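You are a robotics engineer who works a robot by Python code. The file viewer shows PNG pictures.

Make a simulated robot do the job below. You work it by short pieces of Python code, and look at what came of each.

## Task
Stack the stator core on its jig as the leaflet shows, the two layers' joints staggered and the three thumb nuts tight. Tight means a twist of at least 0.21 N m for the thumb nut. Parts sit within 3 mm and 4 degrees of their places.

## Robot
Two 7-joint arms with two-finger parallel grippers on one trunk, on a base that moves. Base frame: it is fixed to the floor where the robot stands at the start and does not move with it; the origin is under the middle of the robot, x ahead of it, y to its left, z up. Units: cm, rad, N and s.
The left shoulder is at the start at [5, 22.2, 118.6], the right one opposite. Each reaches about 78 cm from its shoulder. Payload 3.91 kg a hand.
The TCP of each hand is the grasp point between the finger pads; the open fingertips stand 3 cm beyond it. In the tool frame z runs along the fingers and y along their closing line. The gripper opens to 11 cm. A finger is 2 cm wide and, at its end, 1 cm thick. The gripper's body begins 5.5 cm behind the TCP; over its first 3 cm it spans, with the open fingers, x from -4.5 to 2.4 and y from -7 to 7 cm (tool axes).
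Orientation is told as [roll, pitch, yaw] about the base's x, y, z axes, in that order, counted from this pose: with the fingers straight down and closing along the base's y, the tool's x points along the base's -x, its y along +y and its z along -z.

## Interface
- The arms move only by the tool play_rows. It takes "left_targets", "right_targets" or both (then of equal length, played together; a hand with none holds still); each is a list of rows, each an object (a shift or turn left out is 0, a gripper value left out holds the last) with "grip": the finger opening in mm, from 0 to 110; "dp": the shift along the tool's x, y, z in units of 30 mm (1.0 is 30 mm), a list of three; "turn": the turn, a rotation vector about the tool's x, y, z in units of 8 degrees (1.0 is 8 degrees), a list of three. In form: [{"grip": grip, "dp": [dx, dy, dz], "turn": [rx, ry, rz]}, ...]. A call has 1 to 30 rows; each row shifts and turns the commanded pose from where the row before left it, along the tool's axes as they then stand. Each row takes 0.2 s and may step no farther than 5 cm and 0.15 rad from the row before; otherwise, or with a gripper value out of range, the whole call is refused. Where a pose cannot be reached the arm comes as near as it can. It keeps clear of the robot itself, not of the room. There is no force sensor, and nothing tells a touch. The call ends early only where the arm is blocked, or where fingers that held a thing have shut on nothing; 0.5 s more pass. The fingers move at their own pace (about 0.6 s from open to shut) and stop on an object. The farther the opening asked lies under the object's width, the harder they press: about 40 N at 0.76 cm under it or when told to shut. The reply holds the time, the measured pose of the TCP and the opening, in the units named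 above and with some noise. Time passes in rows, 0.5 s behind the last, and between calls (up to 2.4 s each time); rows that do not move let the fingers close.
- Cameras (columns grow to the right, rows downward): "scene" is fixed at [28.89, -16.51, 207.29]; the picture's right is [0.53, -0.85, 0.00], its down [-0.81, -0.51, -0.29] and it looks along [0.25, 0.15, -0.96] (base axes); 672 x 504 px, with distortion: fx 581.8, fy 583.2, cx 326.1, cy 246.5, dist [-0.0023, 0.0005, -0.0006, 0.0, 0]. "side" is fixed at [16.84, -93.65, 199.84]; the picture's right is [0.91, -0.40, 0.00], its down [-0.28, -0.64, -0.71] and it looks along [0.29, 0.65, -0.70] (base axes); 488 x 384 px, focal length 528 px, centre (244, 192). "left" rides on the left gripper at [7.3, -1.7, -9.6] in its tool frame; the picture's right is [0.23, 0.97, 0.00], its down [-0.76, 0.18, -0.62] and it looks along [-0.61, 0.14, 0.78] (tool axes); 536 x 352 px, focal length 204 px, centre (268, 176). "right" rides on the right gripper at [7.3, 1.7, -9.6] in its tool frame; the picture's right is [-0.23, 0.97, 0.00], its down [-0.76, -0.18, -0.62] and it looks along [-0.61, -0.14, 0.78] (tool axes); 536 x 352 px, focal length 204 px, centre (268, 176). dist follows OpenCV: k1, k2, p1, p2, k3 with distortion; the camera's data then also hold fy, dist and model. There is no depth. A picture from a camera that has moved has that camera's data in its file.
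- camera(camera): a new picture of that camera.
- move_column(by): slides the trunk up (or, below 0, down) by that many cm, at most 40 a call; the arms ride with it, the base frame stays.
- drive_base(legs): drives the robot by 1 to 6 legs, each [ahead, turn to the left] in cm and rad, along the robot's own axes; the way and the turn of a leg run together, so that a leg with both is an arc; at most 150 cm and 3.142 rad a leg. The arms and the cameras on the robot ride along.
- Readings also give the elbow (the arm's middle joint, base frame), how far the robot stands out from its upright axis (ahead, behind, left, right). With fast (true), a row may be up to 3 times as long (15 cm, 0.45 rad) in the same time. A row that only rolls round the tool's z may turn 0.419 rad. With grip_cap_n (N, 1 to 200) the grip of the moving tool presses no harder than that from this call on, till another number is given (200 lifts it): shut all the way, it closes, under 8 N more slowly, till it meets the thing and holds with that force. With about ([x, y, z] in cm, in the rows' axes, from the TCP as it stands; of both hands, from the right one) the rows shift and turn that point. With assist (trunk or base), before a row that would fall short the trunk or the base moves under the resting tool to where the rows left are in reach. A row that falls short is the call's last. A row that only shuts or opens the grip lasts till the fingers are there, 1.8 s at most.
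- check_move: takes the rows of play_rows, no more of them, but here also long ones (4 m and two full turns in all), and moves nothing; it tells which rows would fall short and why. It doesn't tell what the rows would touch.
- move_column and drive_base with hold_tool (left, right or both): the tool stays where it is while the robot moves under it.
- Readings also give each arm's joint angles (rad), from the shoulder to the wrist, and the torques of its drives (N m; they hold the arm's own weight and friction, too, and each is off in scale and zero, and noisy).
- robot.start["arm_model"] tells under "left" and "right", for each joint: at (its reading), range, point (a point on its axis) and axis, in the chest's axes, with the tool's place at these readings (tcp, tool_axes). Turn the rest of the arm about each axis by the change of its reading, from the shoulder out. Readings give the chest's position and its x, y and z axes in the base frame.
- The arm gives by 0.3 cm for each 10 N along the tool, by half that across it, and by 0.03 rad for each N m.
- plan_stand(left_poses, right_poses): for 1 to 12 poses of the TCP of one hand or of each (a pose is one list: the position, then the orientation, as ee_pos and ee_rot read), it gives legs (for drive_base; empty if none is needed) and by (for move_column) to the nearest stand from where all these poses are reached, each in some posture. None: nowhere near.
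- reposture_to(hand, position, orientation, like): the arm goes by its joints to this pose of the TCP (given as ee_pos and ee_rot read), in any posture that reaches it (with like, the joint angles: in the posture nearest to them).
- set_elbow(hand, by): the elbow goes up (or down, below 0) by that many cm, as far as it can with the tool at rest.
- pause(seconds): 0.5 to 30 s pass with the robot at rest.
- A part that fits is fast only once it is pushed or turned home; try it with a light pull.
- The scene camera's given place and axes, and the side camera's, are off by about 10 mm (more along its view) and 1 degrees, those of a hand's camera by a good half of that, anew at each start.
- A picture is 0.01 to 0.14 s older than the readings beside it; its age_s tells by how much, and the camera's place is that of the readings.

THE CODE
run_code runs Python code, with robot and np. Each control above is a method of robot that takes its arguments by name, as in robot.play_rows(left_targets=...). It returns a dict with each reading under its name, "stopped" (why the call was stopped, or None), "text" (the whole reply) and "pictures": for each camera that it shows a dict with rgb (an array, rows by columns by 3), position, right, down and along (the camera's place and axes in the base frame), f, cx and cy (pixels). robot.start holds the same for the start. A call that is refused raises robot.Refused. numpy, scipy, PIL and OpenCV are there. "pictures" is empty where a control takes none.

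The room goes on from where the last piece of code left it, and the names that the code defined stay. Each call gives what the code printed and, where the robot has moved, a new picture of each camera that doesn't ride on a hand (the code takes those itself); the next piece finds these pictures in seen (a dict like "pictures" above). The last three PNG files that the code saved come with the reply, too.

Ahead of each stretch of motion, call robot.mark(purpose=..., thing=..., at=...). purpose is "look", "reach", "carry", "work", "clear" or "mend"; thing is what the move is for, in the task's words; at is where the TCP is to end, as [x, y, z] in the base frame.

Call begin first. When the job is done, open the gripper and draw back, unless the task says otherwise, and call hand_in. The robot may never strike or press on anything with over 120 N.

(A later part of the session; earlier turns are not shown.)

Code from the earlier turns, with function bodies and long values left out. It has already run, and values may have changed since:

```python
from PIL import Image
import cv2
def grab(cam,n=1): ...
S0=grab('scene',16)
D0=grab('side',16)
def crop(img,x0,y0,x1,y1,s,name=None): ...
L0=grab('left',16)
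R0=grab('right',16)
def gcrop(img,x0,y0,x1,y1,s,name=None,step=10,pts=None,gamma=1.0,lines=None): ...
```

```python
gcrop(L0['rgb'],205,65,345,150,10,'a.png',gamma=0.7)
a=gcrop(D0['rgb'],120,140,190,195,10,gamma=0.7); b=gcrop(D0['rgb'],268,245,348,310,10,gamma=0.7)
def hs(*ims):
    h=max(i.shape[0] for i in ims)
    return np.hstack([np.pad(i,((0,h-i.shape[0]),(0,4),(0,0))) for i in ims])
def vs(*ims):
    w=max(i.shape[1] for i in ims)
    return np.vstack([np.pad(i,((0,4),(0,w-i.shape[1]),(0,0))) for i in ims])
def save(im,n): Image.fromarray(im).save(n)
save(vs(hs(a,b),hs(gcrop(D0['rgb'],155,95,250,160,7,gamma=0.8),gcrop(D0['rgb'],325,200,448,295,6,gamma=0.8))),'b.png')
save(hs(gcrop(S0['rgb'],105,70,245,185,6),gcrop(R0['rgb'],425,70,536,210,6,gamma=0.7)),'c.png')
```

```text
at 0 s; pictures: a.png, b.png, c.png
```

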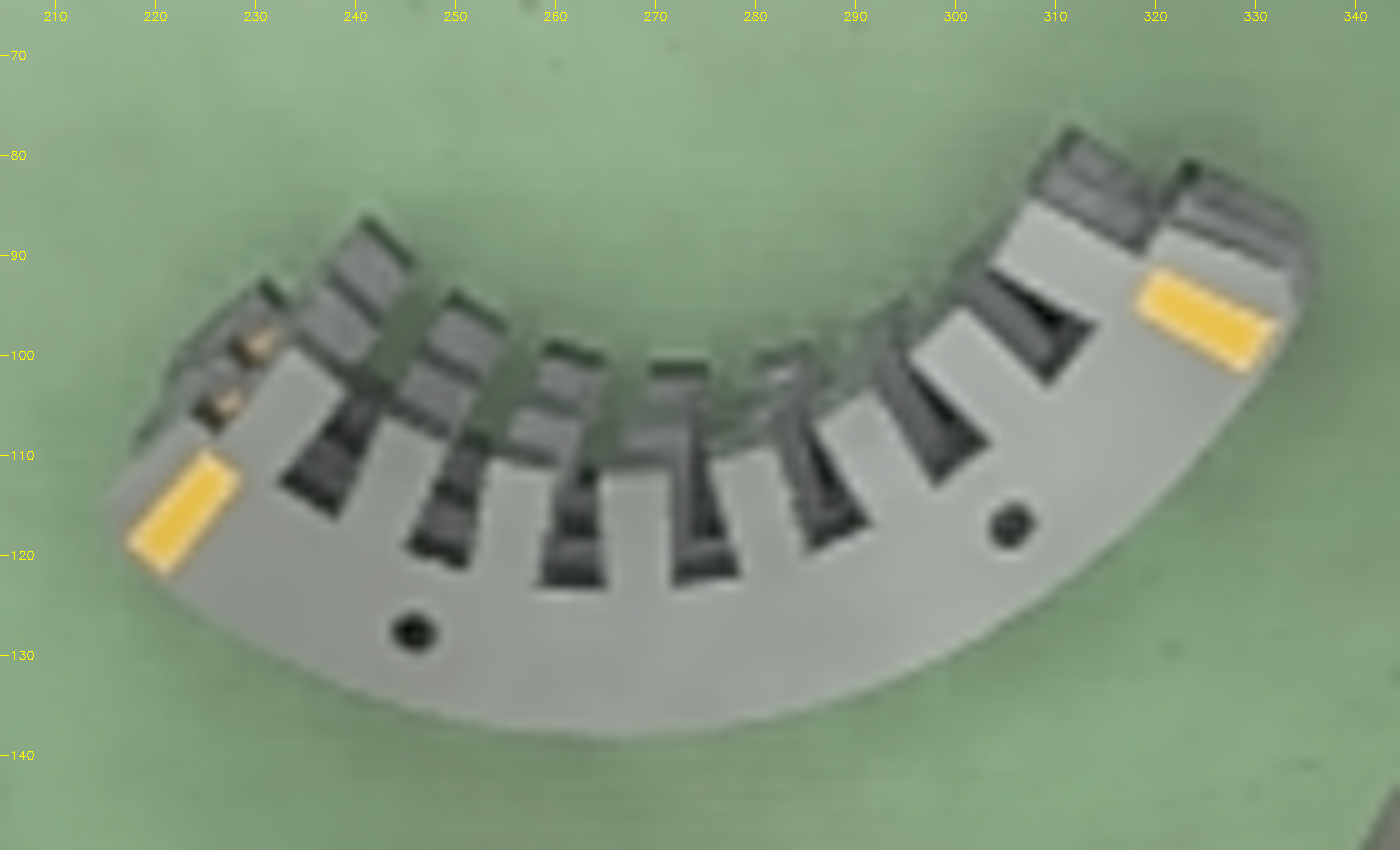

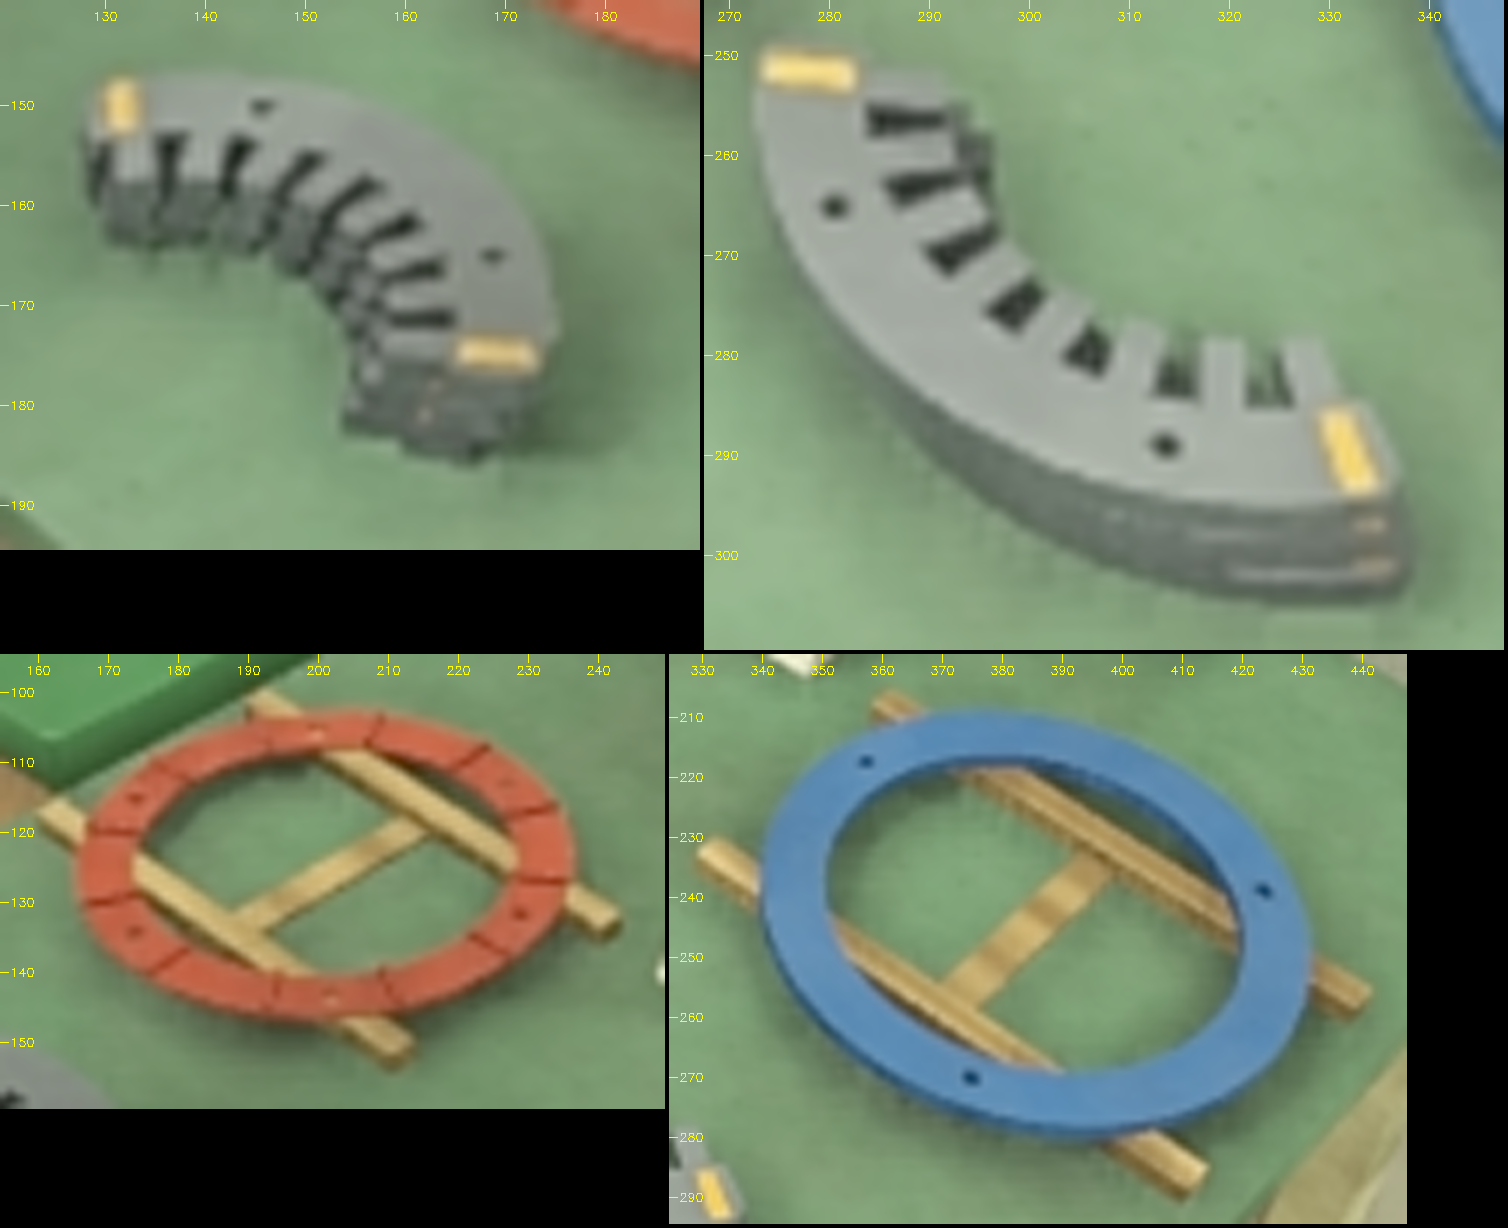

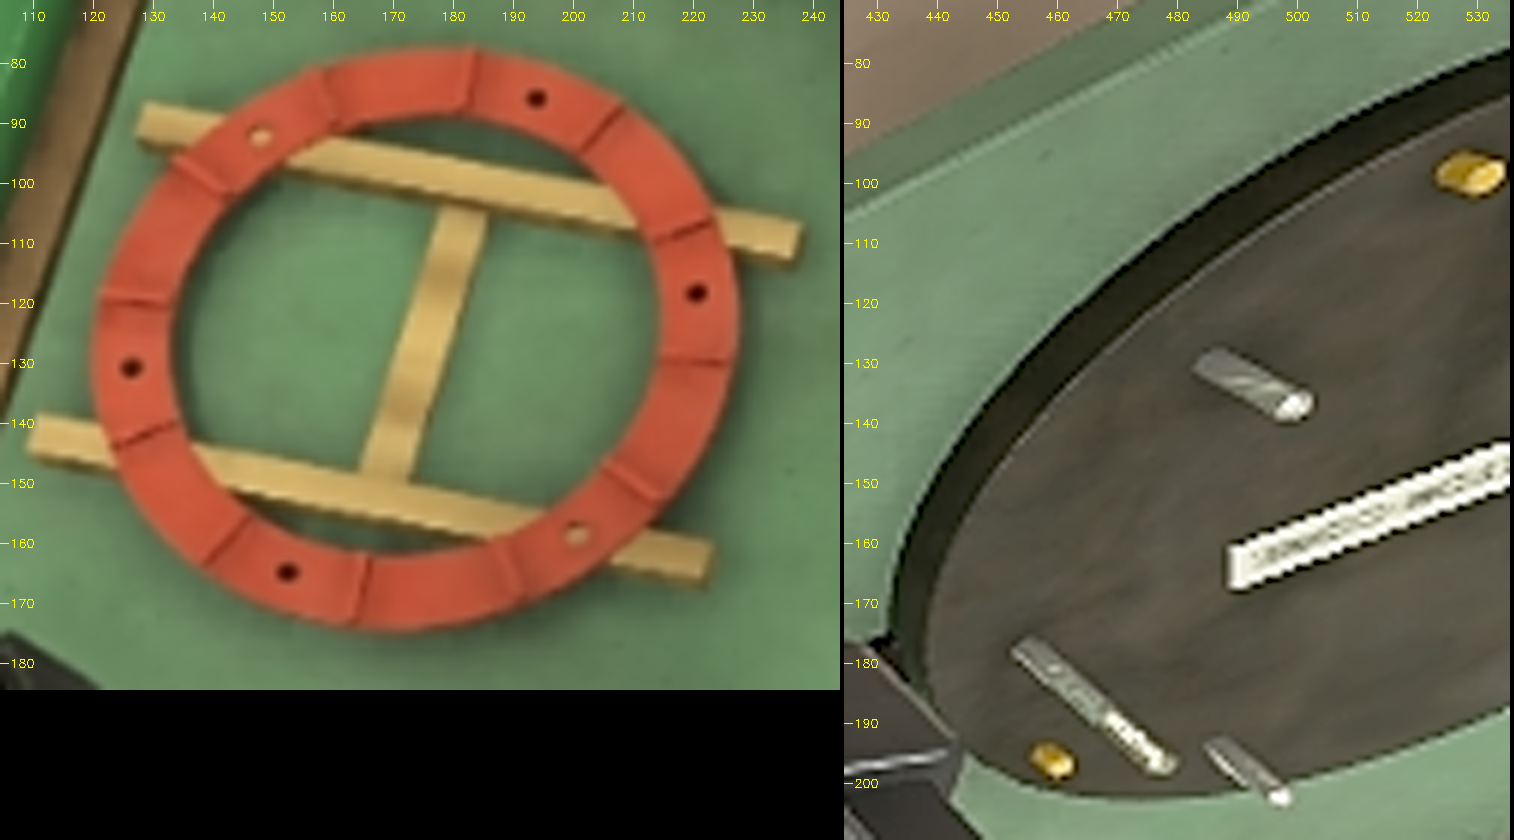

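```python
from scipy.spatial.transform import Rotation as Rot
from scipy.optimize import least_squares
from scipy import ndimage as ndi
np.set_printoptions(precision=3,suppress=True,linewidth=160)
R0T=np.diag([-1.,1,-1])
def toolR(rpy): return Rot.from_euler('xyz',rpy).as_matrix()@R0T
print({k:v for k,v in L0['r'].items() if k!='pictures'})
for i in range(3):
    p=robot.camera(camera='left')['pictures']['left']; print(p['position'],p['right'],p['down'],p['along'])
def blob(img,uv,r=3,mode='dark'):
    f=img.astype(float)
    if mode=='dark': g=-f.mean(2)
    elif mode=='bright': g=f.mean(2)
    elif mode=='yellow': g=f[...,0]-f[...,2]
    elif mode=='ybright': g=f[...,0]+f[...,1]
    elif mode=='green': g=f[...,1]
    elif mode=='notred': g=-f[...,0]
    u,v=uv
    for it in range(6):
        ys,xs=np.mgrid[int(round(v))-int(r)-2:int(round(v))+int(r)+3,int(round(u))-int(r)-2:int(round(u))+int(r)+3]
        ys=np.clip(ys,0,g.shape[0]-1); xs=np.clip(xs,0,g.shape[1]-1)
        d=np.hypot(xs-u,ys-v); w=g[ys,xs]
        bg=np.median(w[(d>r-0.5)&(d<r+1.5)]); mx=w[d<=r].max()
        ww=np.clip(w-(bg+0.35*(mx-bg)),0,None)*(d<=r)
        u=(ww*xs).sum()/ww.sum(); v=(ww*ys).sum()/ww.sum()
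    return np.array([u,v])
def g2p(X,Y,x0,y0,s): return np.array([x0+(X+0.5)/s-0.5,y0+(Y+0.5)/s-0.5])
s=S0['rgb']; d=D0['rgb']; l=L0['rgb']; r_=R0['rgb']
oS={'pA':blob(s,(275.3,199.3),3,'ybright'),'pB':blob(s,(371.9,217.6),3,'ybright'),'pC':blob(s,(305,290.6),3,'ybright'),
 's1':blob(s,(267.5,222.3),2.5,'bright'),'s2':blob(s,(350.9,196.1),2.5,'bright'),'s3':blob(s,(333.6,279.6),2.5,'bright'),
 'l1':(301,181.1),'l2':(368.6,237.1),'l3':(281.1,265),
 'b1':blob(s,(250.5,224.2),3,'bright'),'b2':blob(s,(385.4,250.8),3,'bright'),
 'c1':g2p(449,456,240,170,8),'c2':g2p(812,528,240,170,8),'c3':g2p(798,605,240,170,8),'c4':g2p(432,531,240,170,8),
 'r1':blob(s,(194,86),3,'notred'),'r2':blob(s,(220.5,118.3),3,'notred'),'r3':blob(s,(200.7,158.5),2.5,'green'),'r4':blob(s,(152.4,165),3,'notred'),'r5':blob(s,(126.4,131),3,'notred'),'r6':blob(s,(148,92),2.5,'green'),
 'u1':blob(s,(457,168)),'u2':blob(s,(539,157)),'u3':blob(s,(515.5,231)),
 'n1':blob(s,(239,54.7),2.5),'n2':blob(s,(486.7,94.7),2.5),'n3':blob(s,(521.5,321),2.5),
 'Lh1':blob(s,(141.5,217.5),2.5),'Lh2':blob(s,(191,224)),'Ly2':blob(s,(204,239),7,'yellow'),
 'Rh1':blob(s,(422.3,289.3)),'Rh2':blob(s,(474.5,298)),'Ry1':blob(s,(408,273),7,'yellow'),'Ry2':blob(s,(493,287),7,'yellow'),
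 't1':(147,20),'t2':(578,95.5),'t3':(552.5,373.5),'t4':(60.5,271.5)}
oD={'pA':g2p(520,200,180,160,11),'pB':g2p(1091,603,180,160,11),'pC':g2p(282,760,180,160,11),
 's1':g2p(352,256,180,160,11),'s2':g2p(1025,386,180,160,11),'s3':g2p(516,757,180,160,11),
 'l1':g2p(738,104,180,160,11),'l2':g2p(936,587,180,160,11),'l3':g2p(220,446,180,160,11),
 'b1':g2p(255,282,180,160,11),'b2':g2p(1045,866,180,160,11),
 'c1':g2p(529,408,180,160,11),'c2':g2p(802,607,180,160,11),'c3':g2p(742,657,180,160,11),'c4':g2p(472,455,180,160,11),
 'r1':g2p(507,783-654,155,95,7),'r2':g2p(520,913-654,155,95,7),'r3':g2p(331,1000-654,155,95,7),'r4':g2p(135,932-654,155,95,7),'r5':g2p(136,797-654,155,95,7),'r6':g2p(316,735-654,155,95,7),
 'u1':blob(d,(357.4,217.5),2.5),'u2':blob(d,(423.6,239),2.5),'u3':blob(d,(375,270),2.5),
 'n2':blob(d,(408.7,192.5),2),'n3':blob(d,(340.6,326),2.5),
 'Lh1':blob(d,(145.6,150.2),2),'Lh2':blob(d,(168.7,165.1),2),'Ly2':blob(d,(169,175),6,'yellow'),'Ly1':blob(d,(131.7,150),4,'yellow'),
 'Rh1':blob(d,(280.5,265.2),2.5),'Rh2':blob(d,(313.6,289),2.5),'Ry1':blob(d,(278,251.6),6,'yellow'),'Ry2':blob(d,(332,289.5),5.5,'yellow'),
 't1':g2p(520,74,80,60,3.5),'t2':g2p(1407,577,80,60,3.5),'t3':g2p(920,1108,80,60,3.5),'t4':g2p(13,347,80,60,3.5)}
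oL={'pC':g2p(193,137,30,60,4),'pA':g2p(608,456,30,60,4),'s3':g2p(92,239,30,60,4),'l3':g2p(280,240,30,60,4),'l2':g2p(89,461,30,60,4),'b1':g2p(652,335,30,60,4),
 'Lh2':blob(l,(245.8,127.8),3.5),'Lh1':blob(l,(305.7,117),3.5),'Ly2':blob(l,(223,116),9,'yellow'),'Ly1':blob(l,(325,96.5),9,'yellow'),
 'r4':blob(l,(313.7,168.2),2.5,'notred'),'r3':blob(l,(270,184.7),2.5,'green')}
oR={'pC':g2p(1484-844,176,425,70,6),'pB':g2p(1059-844,766,425,70,6),'s3':g2p(1296-844,406,425,70,6),'l2':g2p(1164-844,765,425,70,6),'s2':g2p(1281-844,797,425,70,6),
    'c3':g2p(1227-844,546,425,70,6),'c2':g2p(1231-844,592,425,70,6)}
def camM(p,dl=None):
    R=np.array([p['right'],p['down'],p['along']],float).T
    U,_,Vt=np.linalg.svd(R); R=U@Vt
    t=np.array(p['position'],float)
    if dl is not None:
        t=t+R@dl[:3]; R=R@Rot.from_rotvec(dl[3:6]).as_matrix()
    return R,t
def projRt(p,R,t,X):
    Y=(np.atleast_2d(X)-t)@R; x=Y[:,0]/Y[:,2]; y=Y[:,1]/Y[:,2]
    if 'dist' in p:
        k1,k2,p1,p2,k3=p['dist']; r2=x*x+y*y; a=1+k1*r2+k2*r2*r2
        x,y=x*a+2*p1*x*y+p2*(r2+2*x*x),y*a+p1*(r2+2*y*y)+2*p2*x*y
    return np.c_[p['f']*x+p['cx']-0.5,p.get('fy',p['f'])*y+p['cy']-0.5]
def proj(p,X,dl=None): return projRt(p,*camM(p,dl),X)
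def ray(p,uv,dl=None):
    R,t=camM(p,dl); v=R@np.array([(uv[0]+0.5-p['cx'])/p['f'],(uv[1]+0.5-p['cy'])/p.get('fy',p['f']),1]); return t,v/np.linalg.norm(v)
def onz(p,uv,z,dl=None):
    t,v=ray(p,uv,dl); return t+v*(z-t[2])/v[2]
views=[('scene',S0,oS),('side',D0,oD),('left',L0,oL),('right',R0,oR)]
names=[n for n in sorted(set(oS)|set(oD)) if sum(n in v[2] for v in views)>=2]
X0=np.array([onz(S0,oS[n],80) if n in oS else onz(D0,oD[n],80) for n in names])
def res(x):
    X=x[24:].reshape(-1,3); out=[]
    for i,(c,p,o) in enumerate(views):
        dl=x[6*i:6*i+6]
        for n in o:
            if n in names: out+=list((proj(p,X[names.index(n)],dl)[0]-o[n])/(1.0 if n[0] in 'tl' else 0.4))
        k=1 if i<2 else 0.55
        out+=list(dl[:3]/(k*np.array([.6,.6,1.0])))+list(dl[3:]/(k*0.011))
    for grp in (['t1','t2','t3','t4'],['r%d'%i for i in range(1,7)],['u1','u2','u3'],['n2','n3'],['Lh1','Lh2','Ly1','Ly2','Rh1','Rh2','Ry1','Ry2'],['pA','pB','pC'],['s1','s2','s3'],['l1','l2','l3'],['c1','c2','c3','c4'],['b1','b2']):
        z=np.array([X[names.index(n),2] for n in grp]); out+=list((z-z.mean())/0.03)
    return np.array(out)
sol=least_squares(res,np.r_[np.zeros(24),X0.ravel()])
print(sol.cost,sol.x[:24].reshape(4,6))
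PT=dict(zip(names,sol.x[24:].reshape(-1,3)))
for n in names: print(n,PT[n])
DL=dict(zip(['scene','side','left','right'],sol.x[:24].reshape(4,6)))
```

```text
{'stopped': None, 'text': 'taken', 'taken': ''}
[ 29.63  30.12 122.84] [-0.228  0.974 -0.   ] [0.761 0.178 0.624] [ 0.608  0.142 -0.781]
[ 29.63  30.12 122.84] [-0.228  0.974 -0.   ] [0.761 0.178 0.624] [ 0.608  0.142 -0.781]
[ 29.63  30.12 122.84] [-0.228  0.974 -0.   ] [0.761 0.178 0.624] [ 0.608  0.142 -0.781]
12.474909515928628 [[ 0.176  0.317 -0.708 -0.004 -0.004 -0.003]
 [-0.101  0.284  0.341 -0.004  0.009  0.002]
 [ 0.016  0.107  0.301 -0.002  0.002 -0.008]
 [ 0.064 -0.001 -0.215  0.002 -0.001  0.003]]
Lh1 [42.57  40.15  87.715]
Lh2 [47.127 30.106 87.715]
Ly1 [38.388 42.033 87.714]
Ly2 [45.822 25.722 87.713]
Rh1 [ 61.428 -19.74   87.714]
Rh2 [ 65.668 -29.918  87.714]
Ry1 [ 62.901 -15.367  87.714]
Ry2 [ 69.78  -31.988  87.714]
b1 [54.545 19.827 85.049]
b2 [65.313 -8.728 85.046]
c1 [59.261 10.886 86.042]
c2 [62.899  1.281 86.04 ]
c3 [60.771  0.386 86.033]
c4 [57.186 10.042 86.038]
l1 [66.946 14.107 92.053]
l2 [63.847 -4.723 92.052]
l3 [49.128  7.392 92.055]
n2 [111.135  -9.518  85.576]
n3 [ 67.262 -40.839  85.579]
pA [61.972 18.001 86.833]
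pB [69.752 -2.423 86.833]
pC [48.165  1.097 86.83 ]
r1 [75.938 50.816 85.634]
r2 [72.295 40.451 85.635]
r3 [61.398 38.317 85.628]
r4 [54.294 46.786 85.635]
r5 [57.93  57.188 85.636]
r6 [68.623 59.033 85.631]
s1 [56.056 15.86  88.899]
s2 [70.823  3.766 88.898]
s3 [53.003 -2.989 88.901]
t1 [85.636 72.914 83.817]
t2 [123.885 -27.966  83.817]
t3 [ 61.437 -51.556  83.819]
t4 [23.394 49.337 83.816]
u1 [ 90.343 -12.541  86.44 ]
u2 [102.738 -27.055  86.44 ]
u3 [ 84.04  -30.592  86.441]
at 0 s; pictures: none, as the robot has not moved
```

```python
PT['n1']=onz(S0,oS['n1'],85.58,DL['scene']); print(PT['n1'])
save(hs(gcrop(D0['rgb'],0,0,150,384,3,step=20),gcrop(S0['rgb'],0,320,320,504,3,step=20)),'a.png')
th=np.radians(20.66)
def ps(**k):
    try:
        r=robot.plan_stand(**k); print(k,'->',r['text'])
    except robot.Refused as e: print('ref',e)
for pitch in (0,-0.4,-0.8,-1.0):
    ps(left_poses=[[*PT['n1'][:2],87,0,pitch,th]])
    ps(right_poses=[[*PT['n2'][:2],87,0,pitch,th]])
ps(left_poses=[[70,10,89,0,0,th]],right_poses=[[70,10,89,0,0,th]])
```

```text
[88.78  46.613 85.58 ]
{'left_poses': [[np.float64(88.77959603488048), np.float64(46.61335931395), 87, 0, 0, np.float64(0.3605850234620285)]]} -> legs: None
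by: None
{'right_poses': [[np.float64(111.13461576965602), np.float64(-9.517749752490655), 87, 0, 0, np.float64(0.3605850234620285)]]} -> legs: [[0.0, -0.571], [124.82, 0.0], [0.0, 2.142]]
by: -10.0
{'left_poses': [[np.float64(88.77959603488048), np.float64(46.61335931395), 87, 0, -0.4, np.float64(0.3605850234620285)]]} -> legs: [[0.0, 0.785], [21.21, 0.0], [0.0, -1.833]]
by: -10.0
{'right_poses': [[np.float64(111.13461576965602), np.float64(-9.517749752490655), 87, 0, -0.4, np.float64(0.3605850234620285)]]} -> legs: [[0.0, -0.644], [37.5, 0.0], [0.0, 1.691]]
by: -10.0
{'left_poses': [[np.float64(88.77959603488048), np.float64(46.61335931395), 87, 0, -0.8, np.float64(0.3605850234620285)]]} -> legs: [[0.0, 0.785], [21.21, 0.0], [0.0, -1.309]]
by: -20.0
{'right_poses': [[np.float64(111.13461576965602), np.float64(-9.517749752490655), 87, 0, -0.8, np.float64(0.3605850234620285)]]} -> legs: [[0.0, -0.644], [37.5, 0.0], [0.0, 1.691]]
by: -20.0
{'left_poses': [[np.float64(88.77959603488048), np.float64(46.61335931395), 87, 0, -1.0, np.float64(0.3605850234620285)]]} -> legs: [[0.0, 0.464], [16.77, 0.0], [0.0, -0.988]]
by: -20.0
{'right_poses': [[np.float64(111.13461576965602), np.float64(-9.517749752490655), 87, 0, -1.0, np.float64(0.3605850234620285)]]} -> legs: [[0.0, -0.644], [37.5, 0.0], [0.0, 1.691]]
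by: -20.0
{'left_poses': [[70, 10, 89, 0, 0, np.float64(0.3605850234620285)]], 'right_poses': [[70, 10, 89, 0, 0, np.float64(0.3605850234620285)]]} -> legs: [[0.0, -0.244], [30.92, 0.0], [0.0, 0.506]]
by: -10.0
at 0 s; pictures: scene, side, a.png
```

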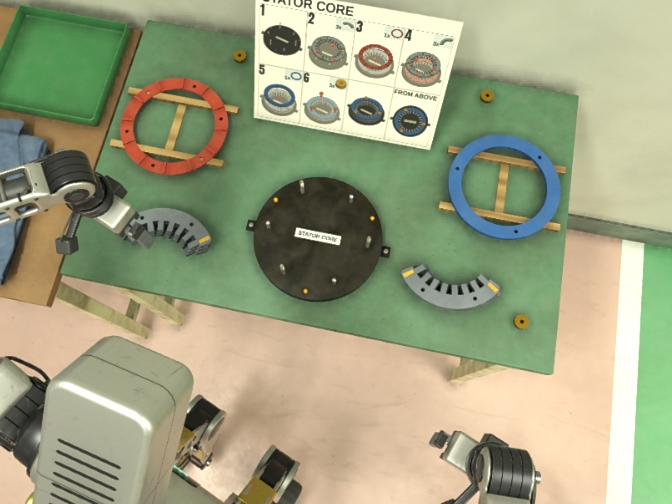

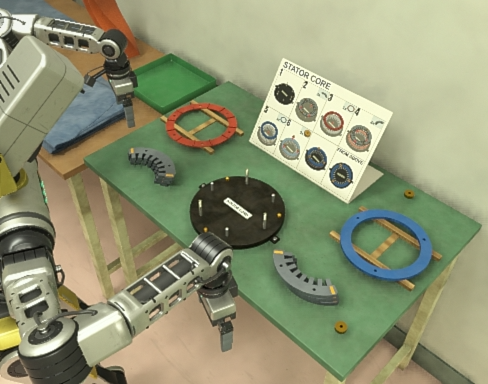

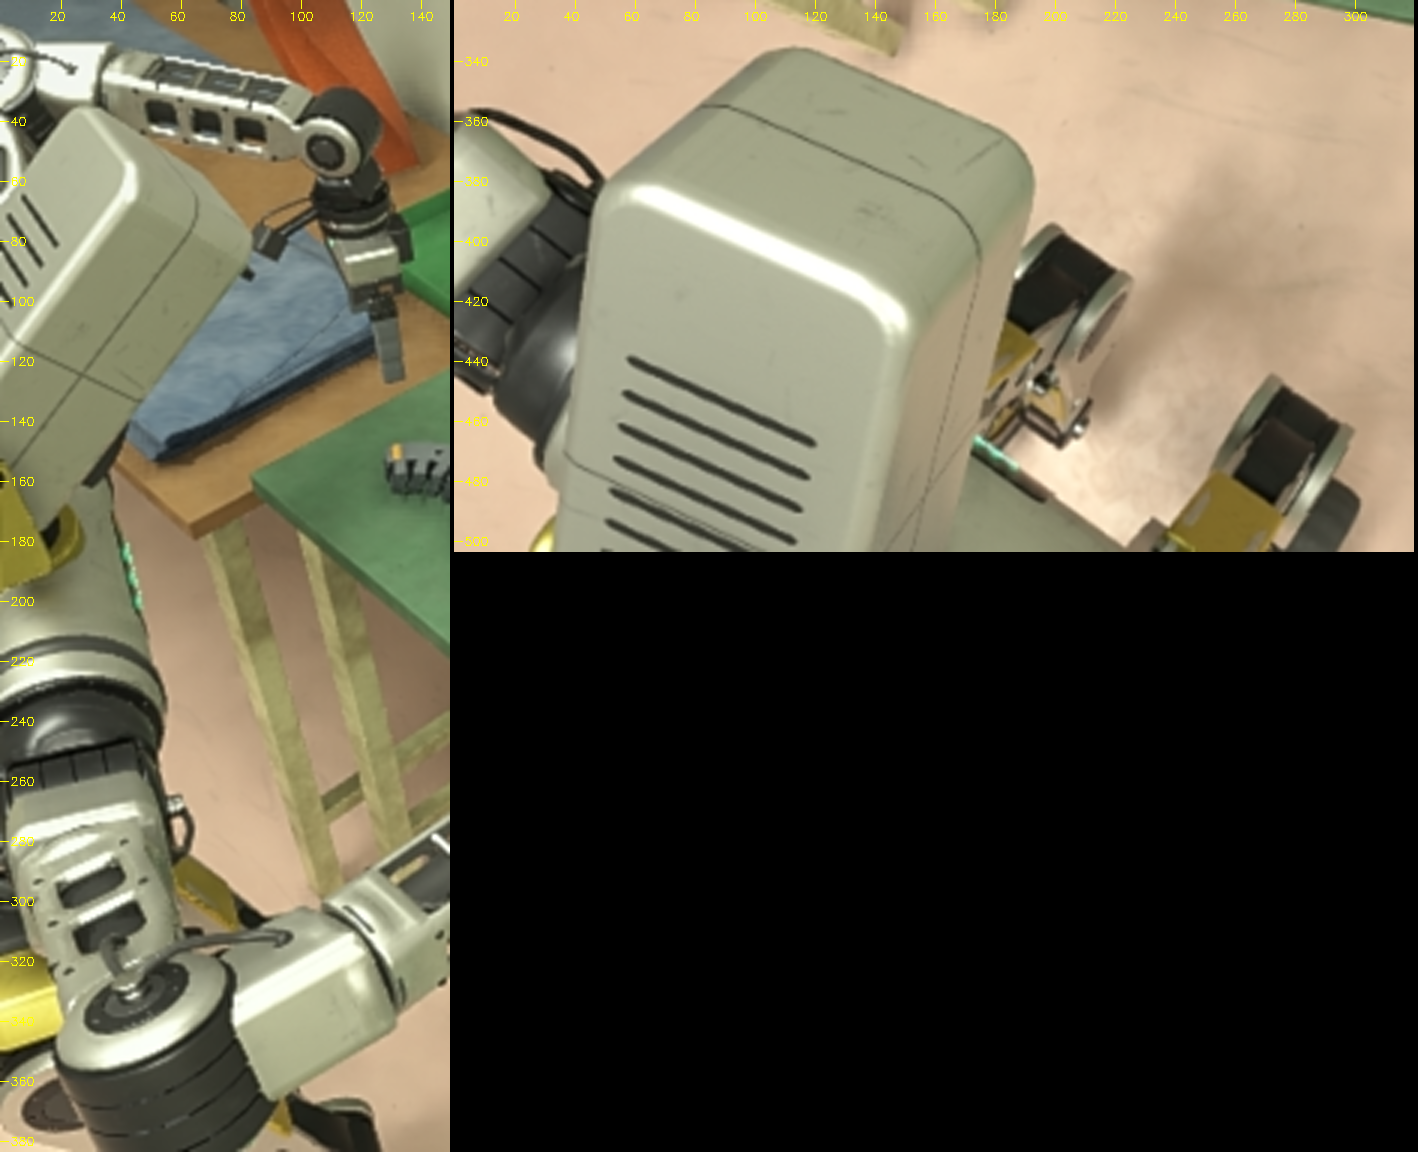

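```python
C=np.mean([PT[n][:2] for n in ('l1','l2','l3','s1','s2','s3')],0)
U=np.array([np.cos(th),np.sin(th)]); V=np.array([-np.sin(th),np.cos(th)])
tg=C-37*U; a=np.arctan2(tg[1],tg[0]); print(C,tg,a)
robot.mark(purpose="reach",thing="stator core segments",at=[63.2,-25.0,89.7])
r=robot.drive_base(legs=[[0,float(a)],[float(np.linalg.norm(tg)),0],[0,float(th-a)]])
print(r['text']); last=r
L1=grab('left',8); R1=grab('right',8)
for p in (L1,R1): print({a:b for a,b in p.items() if a not in('rgb','r')})
save(cv2.resize(np.vstack([L1['rgb'],R1['rgb']]),None,fx=2,fy=2,interpolation=cv2.INTER_CUBIC),'a.png')
```

```text
[59.967  5.569] [25.347 -7.486] -0.2871686715140623
t: 4.7
left_ee_pos: [48.98, 35.29, 113.26]
left_ee_rot: [0.0, 0.0, 0.363]
left_grip_width: 11.0
left_joint angles: [-0.312, 2.162, 0.48, 1.955, 2.129, -1.456, 0.586]
left_joint torques: [7.58, 6.07, 5.0, -3.0, 0.04, -0.14, -0.02]
left_elbow: [20.56, 39.93, 134.44]
right_ee_pos: [72.85, -31.65, 110.03]
right_ee_rot: [0.001, 0.0, 0.362]
right_grip_width: 11.03
right_joint angles: [-0.12, 2.009, 0.19, 1.937, 1.997, -1.468, 0.414]
right_joint torques: [6.81, 9.2, 5.62, -2.34, -0.01, 0.02, 0.06]
right_elbow: [50.8, -50.4, 131.34]
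trunk travel left (down, up): [-42.8, 5.5]
robot x, y, heading: [25.74, -7.58, 0.362]
stands out: [41.6, 29.3, 53.8, 56.1]
chest position: [25.56, -7.66, 118.57]
chest axes: [[0.9349, 0.355, -0.0001], [-0.355, 0.9349, 0.0003], [0.0002, -0.0003, 1.0]]
{'position': array([ 42.64,  31.02, 122.92]), 'right': array([-0.559,  0.829,  0.001]), 'down': array([0.648, 0.436, 0.624]), 'along': array([ 0.518,  0.349, -0.781]), 'f': 203.8, 'cx': 268.0, 'cy': 176.0, 'age_s': 0.114}
{'position': array([ 65.41, -32.64, 119.58]), 'right': array([-0.131,  0.991, -0.002]), 'down': array([0.774, 0.104, 0.624]), 'along': array([ 0.619,  0.081, -0.781]), 'f': 203.8, 'cx': 268.0, 'cy': 176.0, 'age_s': 0.134}
at 5 s; pictures: scene, side, a.png
```

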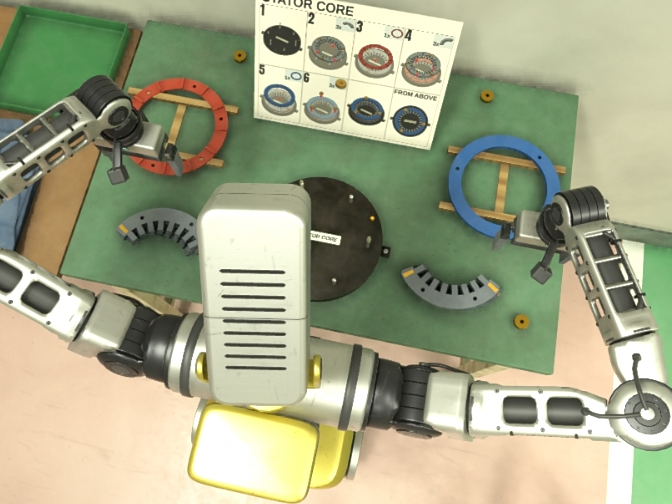

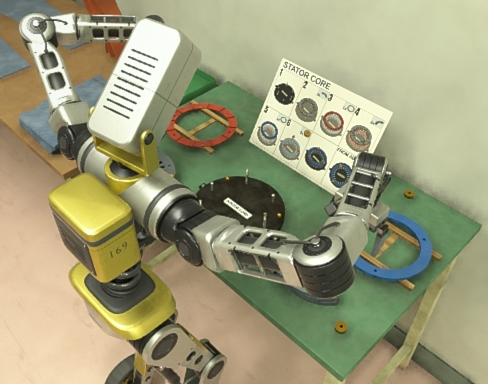

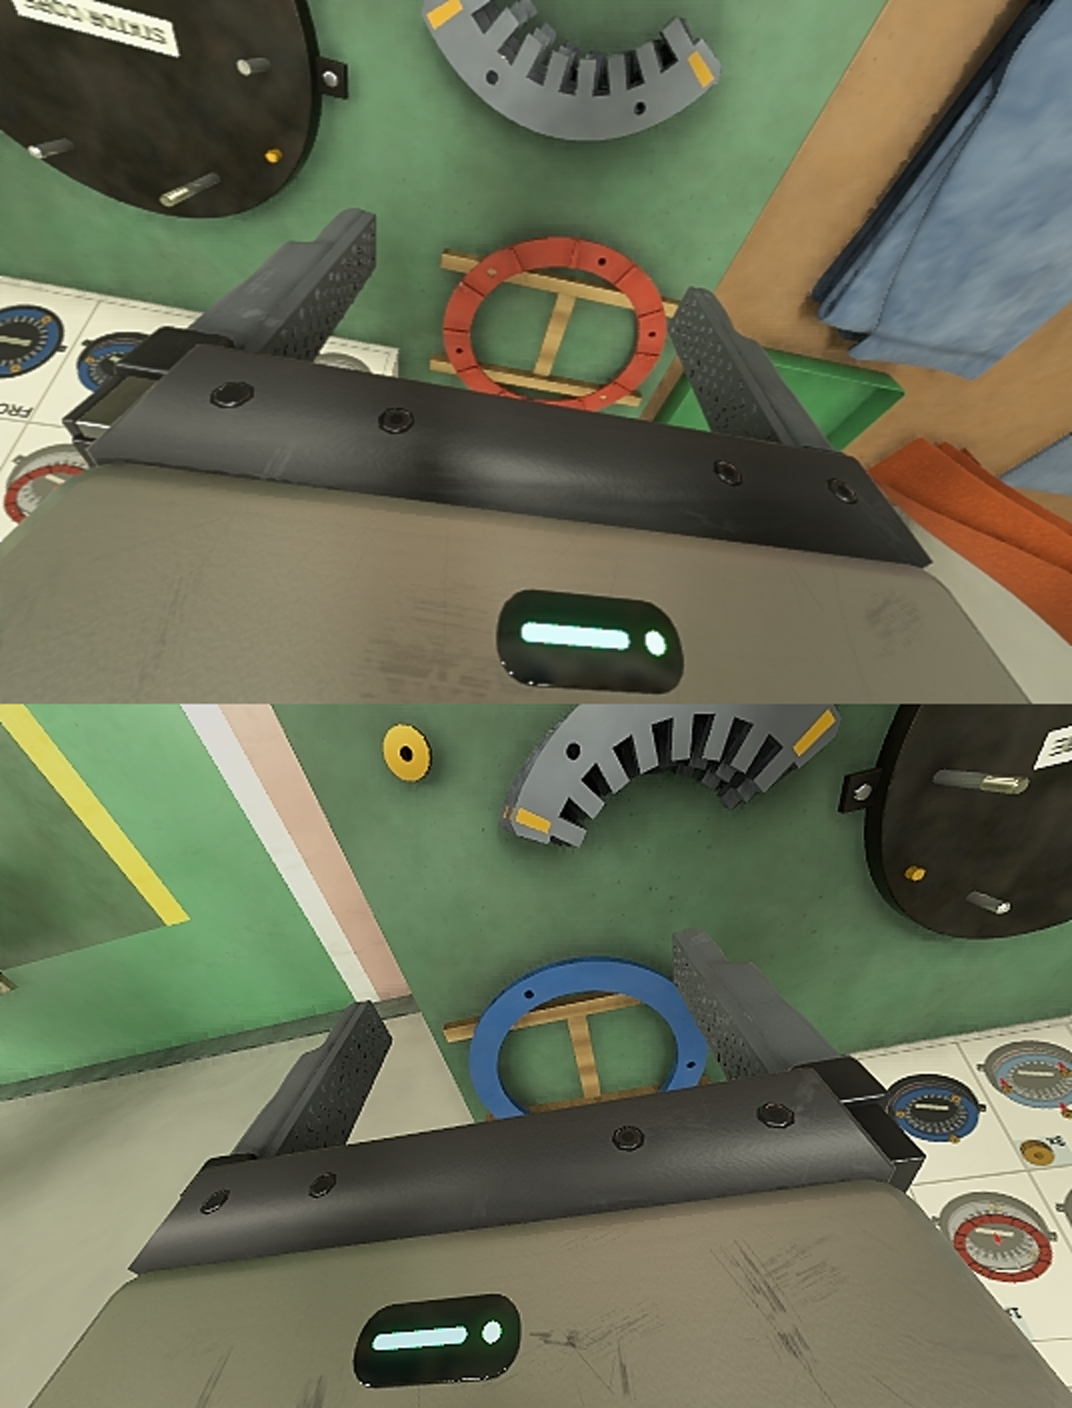

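```python
from scipy.spatial.transform import Slerp
CMD={h:[np.array(last[h+'_ee_pos'],float),toolR([0,0,0.362])] for h in ('left','right')}
GR={'left':110.,'right':110.}
def Rz(a): return Rot.from_euler('z',a).as_matrix()
def yawR(a): return Rz(a)@R0T
def rpy(R): return Rot.from_matrix(R@R0T).as_euler('xyz')
def path(start,wps,vmax=4.0,wmax=0.14,blend=3.0,n=None,ramp=2.0):
    """poses along a rounded polyline; wps = [(p,R),...]"""
    Ps=[np.array(start[0],float)]+[np.array(w[0],float) for w in wps]; Rs=[start[1]]+[w[1] for w in wps]
    pp=[Ps[0]];qq=[Rot.from_matrix(Rs[0]).as_quat()];idx=[0]
    for i in range(len(wps)):
        rv=Rot.from_matrix(Rs[i].T@Rs[i+1]).as_rotvec()
        T=max(np.linalg.norm(Ps[i+1]-Ps[i])/vmax,np.linalg.norm(rv)/wmax,0.05); m=max(2,int(T*40))
        for s_ in np.arange(1,m+1)/m:
            pp.append(Ps[i]+(Ps[i+1]-Ps[i])*s_); q=Rot.from_matrix(Rs[i]@Rot.from_rotvec(rv*s_).as_matrix()).as_quat()
            qq.append(q if q@qq[-1]>0 else -q)
        idx.append(len(pp)-1)
    A=np.c_[np.array(pp),np.array(qq)]
    for j in range(1,len(idx)-1):
        k=int(min(blend/vmax*40,(idx[j]-idx[j-1])/2,(idx[j+1]-idx[j])/2))
        if k>0:
            a0,a1,a2=A[idx[j]-k].copy(),A[idx[j]].copy(),A[idx[j]+k].copy(); s_=np.linspace(0,1,2*k+1)[:,None]
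            A[idx[j]-k:idx[j]+k+1]=(1-s_)**2*a0+2*s_*(1-s_)*a1+s_**2*a2
    RR=Rot.from_quat(A[:,3:])
    ds=np.maximum(np.linalg.norm(np.diff(A[:,:3],axis=0),axis=1)/vmax,(RR[:-1].inv()*RR[1:]).magnitude()/wmax)+1e-9
    S=np.r_[0,np.cumsum(ds)]
    def prof(n):
        k=np.arange(n)+0.5; return np.minimum(1,np.minimum(k,n-k)/ramp)
    if n is None:
        n=1
        while prof(n).sum()<S[-1]: n+=1
    w=prof(n); ss=np.cumsum(w)/w.sum()*S[-1]
    B=np.array([np.interp(ss,S,A[:,c]) for c in range(7)]).T
    return [(b[:3],Rot.from_quat(b[3:]).as_matrix()) for b in B]
def torows(start,poses,grips=None):
    p,R=start; rows=[]
    for i,(p2,R2) in enumerate(poses):
        row={'dp':[float(v) for v in R.T@(p2-p)/3.0],'turn':[float(v) for v in Rot.from_matrix(R.T@R2).as_rotvec()/np.radians(8)]}
        if grips is not None and grips[i] is not None: row['grip']=float(grips[i])
        rows.append(row); p,R=p2,R2
    return rows
def status(r,hands):
    for h in hands:
        e=np.array(r[h+'_ee_pos'])-CMD[h][0]; er=Rot.from_matrix(toolR(r[h+'_ee_rot'])@CMD[h][1].T).as_rotvec()
        print(h,'t',r['t'],'pos',r[h+'_ee_pos'],'rot',r[h+'_ee_rot'],'err',e.round(2),er.round(3),'w',r[h+'_grip_width'],'\n   q',r[h+'_joint angles'],'tau',r[h+'_joint torques'],'chest z',r['chest position'][2])
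    if r['stopped']: print('STOPPED',r['stopped'])
LOG=[]
def play(plans,quiet=False,**kw):
    """plans: hand -> (poses, grips)"""
    global last
    n=max(len(v[0]) for v in plans.values()); rows={}
    for h,(poses,grips) in plans.items():
        rw=torows(CMD[h],poses,grips); rows[h]=rw+[{'dp':[0,0,0]}]*(n-len(rw))
    for i in range(0,n,30):
        r=robot.play_rows(**{h+'_targets':rows[h][i:i+30] for h in rows},**kw); last=r
        for h,(poses,grips) in plans.items():
            j=min(i+30,len(poses))-1; CMD[h]=[poses[j][0].copy(),poses[j][1].copy()]
        LOG.append(({k:v for k,v in r.items() if k!='pictures'},{h:[c.copy() for c in CMD[h]] for h in CMD}))
        if r['stopped']: break
    if not quiet or r['stopped']: status(r,plans.keys())
    return r
def check(h,poses,start=None):
    if len(poses)>30: poses=[poses[int(i)] for i in np.linspace(0,len(poses)-1,30).round()]
    r=robot.check_move(**{h+'_targets':torows(start or CMD[h],poses)}); return r['text']
def segpose(h1,h2,sign):
    m=(h1+h2)[:2]/2; t=(h2-h1)[:2]; t/=np.linalg.norm(t); nrm=sign*np.array([-t[1],t[0]])
    return m-nrm*11*np.cos(np.pi/6),np.arctan2(nrm[1],nrm[0])
cL,aL=segpose(PT['Lh1'],PT['Lh2'],1); cR,aR=segpose(PT['Rh1'],PT['Rh2'],-1)
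print(cL,np.degrees(aL),cR,np.degrees(aR))
def e2(a): return np.array([np.cos(a),np.sin(a)])
tL=(np.r_[cL+9.9*e2(aL),97],yawR(aL-np.pi/2)); tR=(np.r_[cR+9.9*e2(aR),97],yawR(aR-np.pi/2))
pl=path(CMD['left'],[tL],n=14); pr=path(CMD['right'],[tR],n=14)
print(check('left',pl)); print(check('right',pr))
robot.mark(purpose="reach",thing="stator core segments",at=[float(v) for v in tR[0]])
r=play({'left':(pl,list(np.linspace(106,75,14))),'right':(pr,list(np.linspace(106,75,14)))})
print(r['text'],list(r['pictures']))
L2=grab('left',8); R2=grab('right',8)
save(cv2.resize(np.vstack([L2['rgb'][:250],R2['rgb'][:250]]),None,fx=2.6,fy=2.6,interpolation=cv2.INTER_CUBIC),'a.png')
```

```text
[36.173 31.192] 24.40430375126058 [ 72.341 -21.166] -157.38356957335245
every row is in reach
every row is in reach
left t 8.2 pos [45.15, 35.28, 97.04] rot [-0.003, -0.002, -1.144] err [-0.04 -0.    0.04] [-0.003  0.002  0.001] w 7.38 
   q [-0.593, 1.908, 0.36, 2.182, 1.662, -1.206, -0.757] tau [6.43, 6.83, 5.42, -0.61, 0.13, -0.08, 0.06] chest z 118.57
right t 8.2 pos [63.19, -25.04, 96.95] rot [-0.002, 0.003, 1.967] err [-0.01 -0.07 -0.05] [-0.002 -0.003  0.001] w 7.38 
   q [-0.482, 1.939, 0.246, 2.396, 1.606, -1.155, -0.653] tau [6.1, 6.42, 4.65, -0.58, 0.06, -0.13, 0.03] chest z 118.57
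t: 8.2
left_ee_pos: [45.15, 35.28, 97.04]
left_ee_rot: [-0.003, -0.002, -1.144]
left_grip_width: 7.38
left_joint angles: [-0.593, 1.908, 0.36, 2.182, 1.662, -1.206, -0.757]
left_joint torques: [6.43, 6.83, 5.42, -0.61, 0.13, -0.08, 0.06]
left_elbow: [19.77, 43.58, 126.32]
right_ee_pos: [63.19, -25.04, 96.95]
right_ee_rot: [-0.002, 0.003, 1.967]
right_grip_width: 7.38
right_joint angles: [-0.482, 1.939, 0.246, 2.396, 1.606, -1.155, -0.653]
right_joint torques: [6.1, 6.42, 4.65, -0.58, 0.06, -0.13, 0.03]
right_elbow: [54.73, -50.31, 127.8]
left joints allow a turn about the tool's z of: [2.269, -4.014]
right joints allow a turn about the tool's z of: [3.665, -2.269]
trunk travel left (down, up): [-42.8, 5.5]
robot x, y, heading: [25.74, -7.58, 0.362]
stands out: [39.2, 29.3, 57.3, 57.0]
chest position: [25.54, -7.62, 118.57]
chest axes: [[0.9347, 0.3553, -0.0001], [-0.3553, 0.9347, -0.0001], [0.0, 0.0001, 1.0]] []
at 8 s; pictures: scene, side, a.png
```

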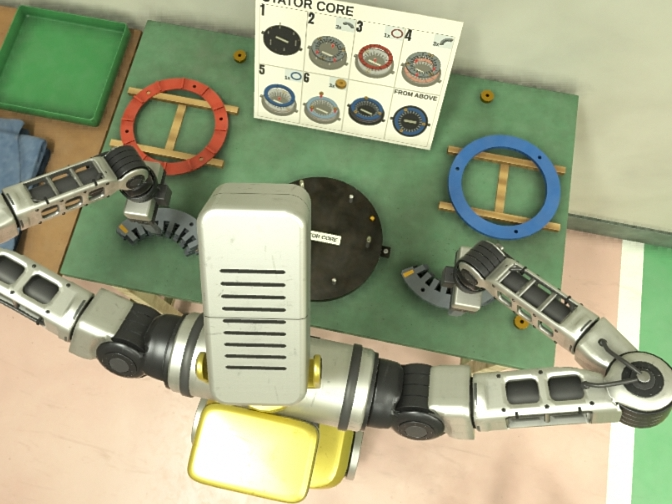

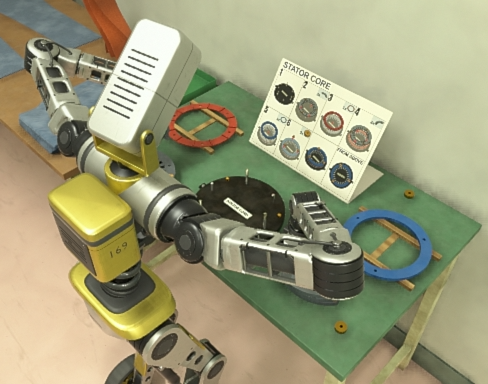

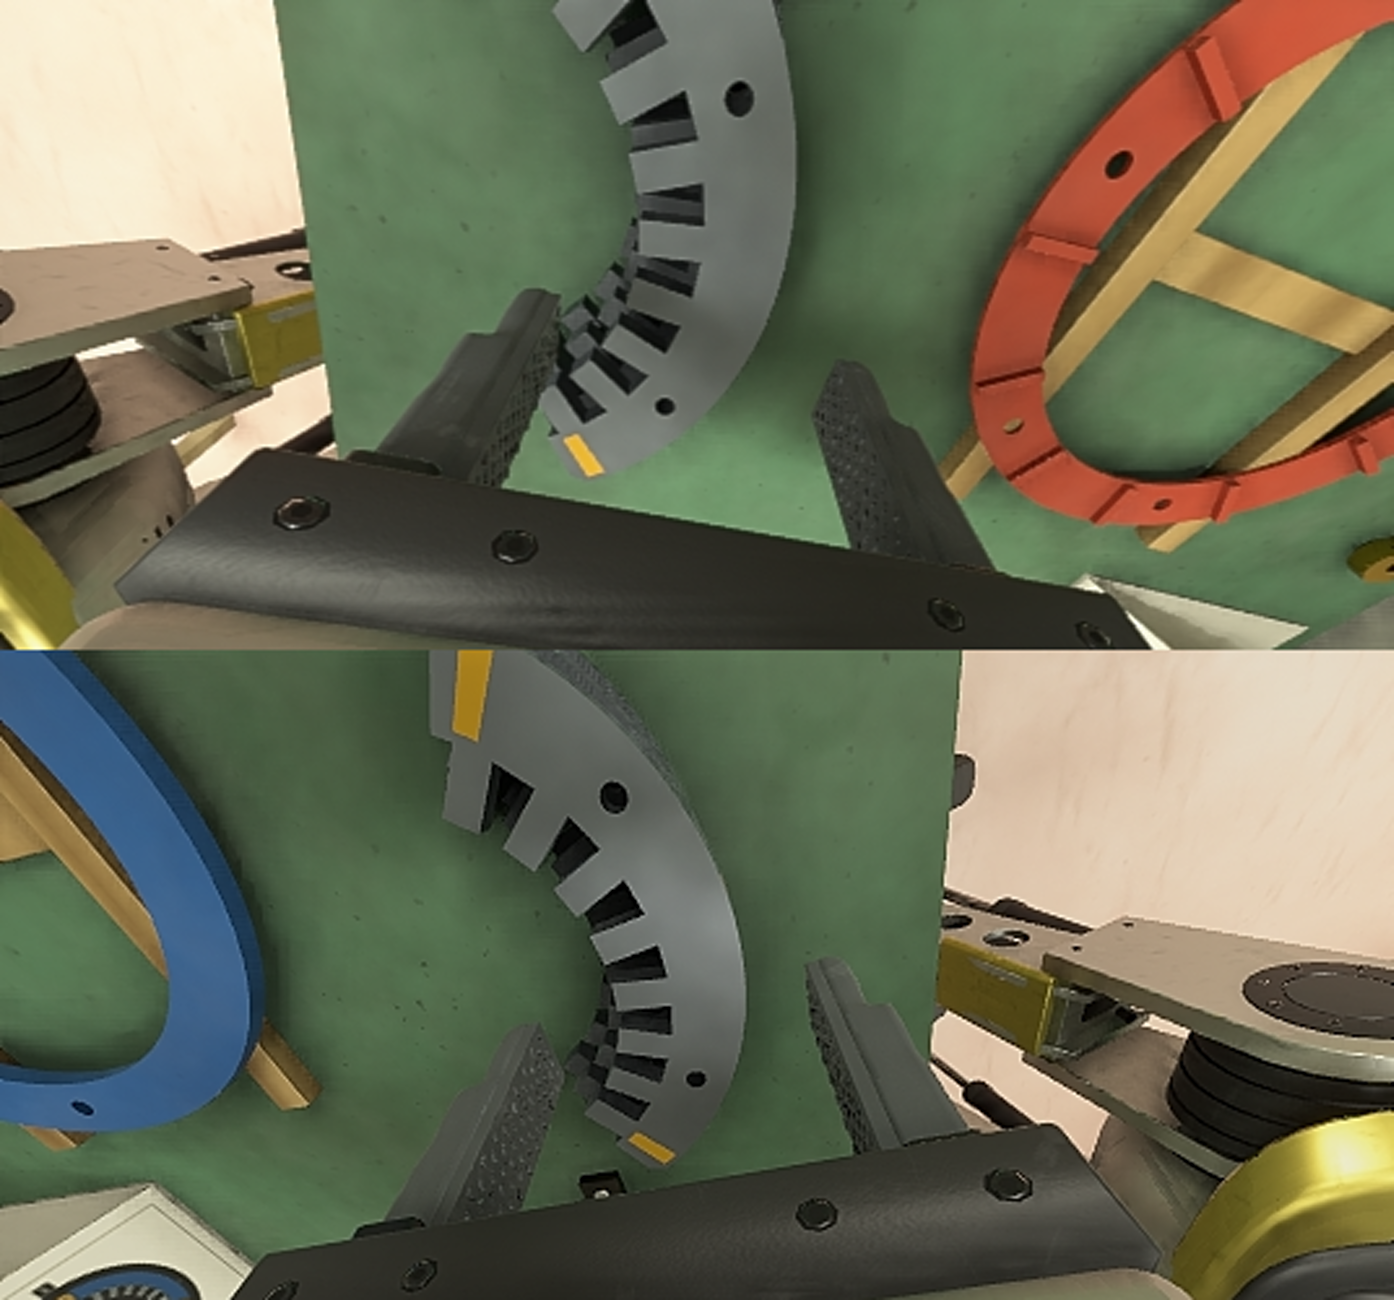

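```python
PICS={'S0':dict(S0,cam='scene',st=None),'D0':dict(D0,cam='side',st=None),'L0':dict(L0,cam='left',st=0),'R0':dict(R0,cam='right',st=0),
      'L1':dict(L1,cam='left',st=1),'R1':dict(R1,cam='right',st=1),'L2':dict(L2,cam='left',st=1),'R2':dict(R2,cam='right',st=1)}
allp=np.array(list(PT.values()))
def vis(p,X,dl):
    R,t=camM(p,dl); return proj(p,X[((X-t)@R)[:,2]>1],dl)
save(vs(gcrop(L1['rgb'],0,0,380,210,4,step=20,pts=vis(L1,allp,DL['left']),gamma=.8)),'a.png')
save(vs(gcrop(R1['rgb'],176,0,536,210,4,step=20,pts=vis(R1,allp,DL['right']),gamma=.8)),'b.png')
def rectify(p,Rt,O,ex,ey,xr,yr,s=40):
    xs=np.arange(xr[0],xr[1],1/s); ys=np.arange(yr[1],yr[0],-1/s)
    X=np.array(O)+xs[None,:,None]*np.array(ex)+ys[:,None,None]*np.array(ey)
    uv=projRt(p,*Rt,X.reshape(-1,3)).reshape(len(ys),len(xs),2).astype(np.float32)
    im=cv2.remap(p['rgb'],uv[...,0],uv[...,1],cv2.INTER_CUBIC)
    im=np.ascontiguousarray((255*(im/255.)**0.7).astype(np.uint8))
    for x in range(int(np.ceil(xr[0])),int(xr[1])+1):
        X_=int(round((x-xr[0])*s)); cv2.putText(im,str(x),(X_-5,12),0,0.4,(255,255,0),1)
        for y in range(int(np.ceil(yr[0])),int(yr[1])+1):
            Y_=int(round((yr[1]-y)*s)); cv2.circle(im,(X_,Y_),1,(255,0,0),-1)
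            if x==int(np.ceil(xr[0])): cv2.putText(im,str(y),(2,Y_+4),0,0.4,(255,255,0),1)
    return im
def e3(a): return np.array([np.cos(a),np.sin(a),0])
save(vs(rectify(L2,camM(L2,DL['left']),np.r_[cL,87.71],e3(aL-np.pi/2),e3(aL),(-12,12),(2,14),50),rectify(R2,camM(R2,DL['right']),np.r_[cR,87.71],e3(aR-np.pi/2),e3(aR),(-12,12),(2,14),50)),'c.png')
```

```text
at 8 s; pictures: a.png, b.png, c.png
```

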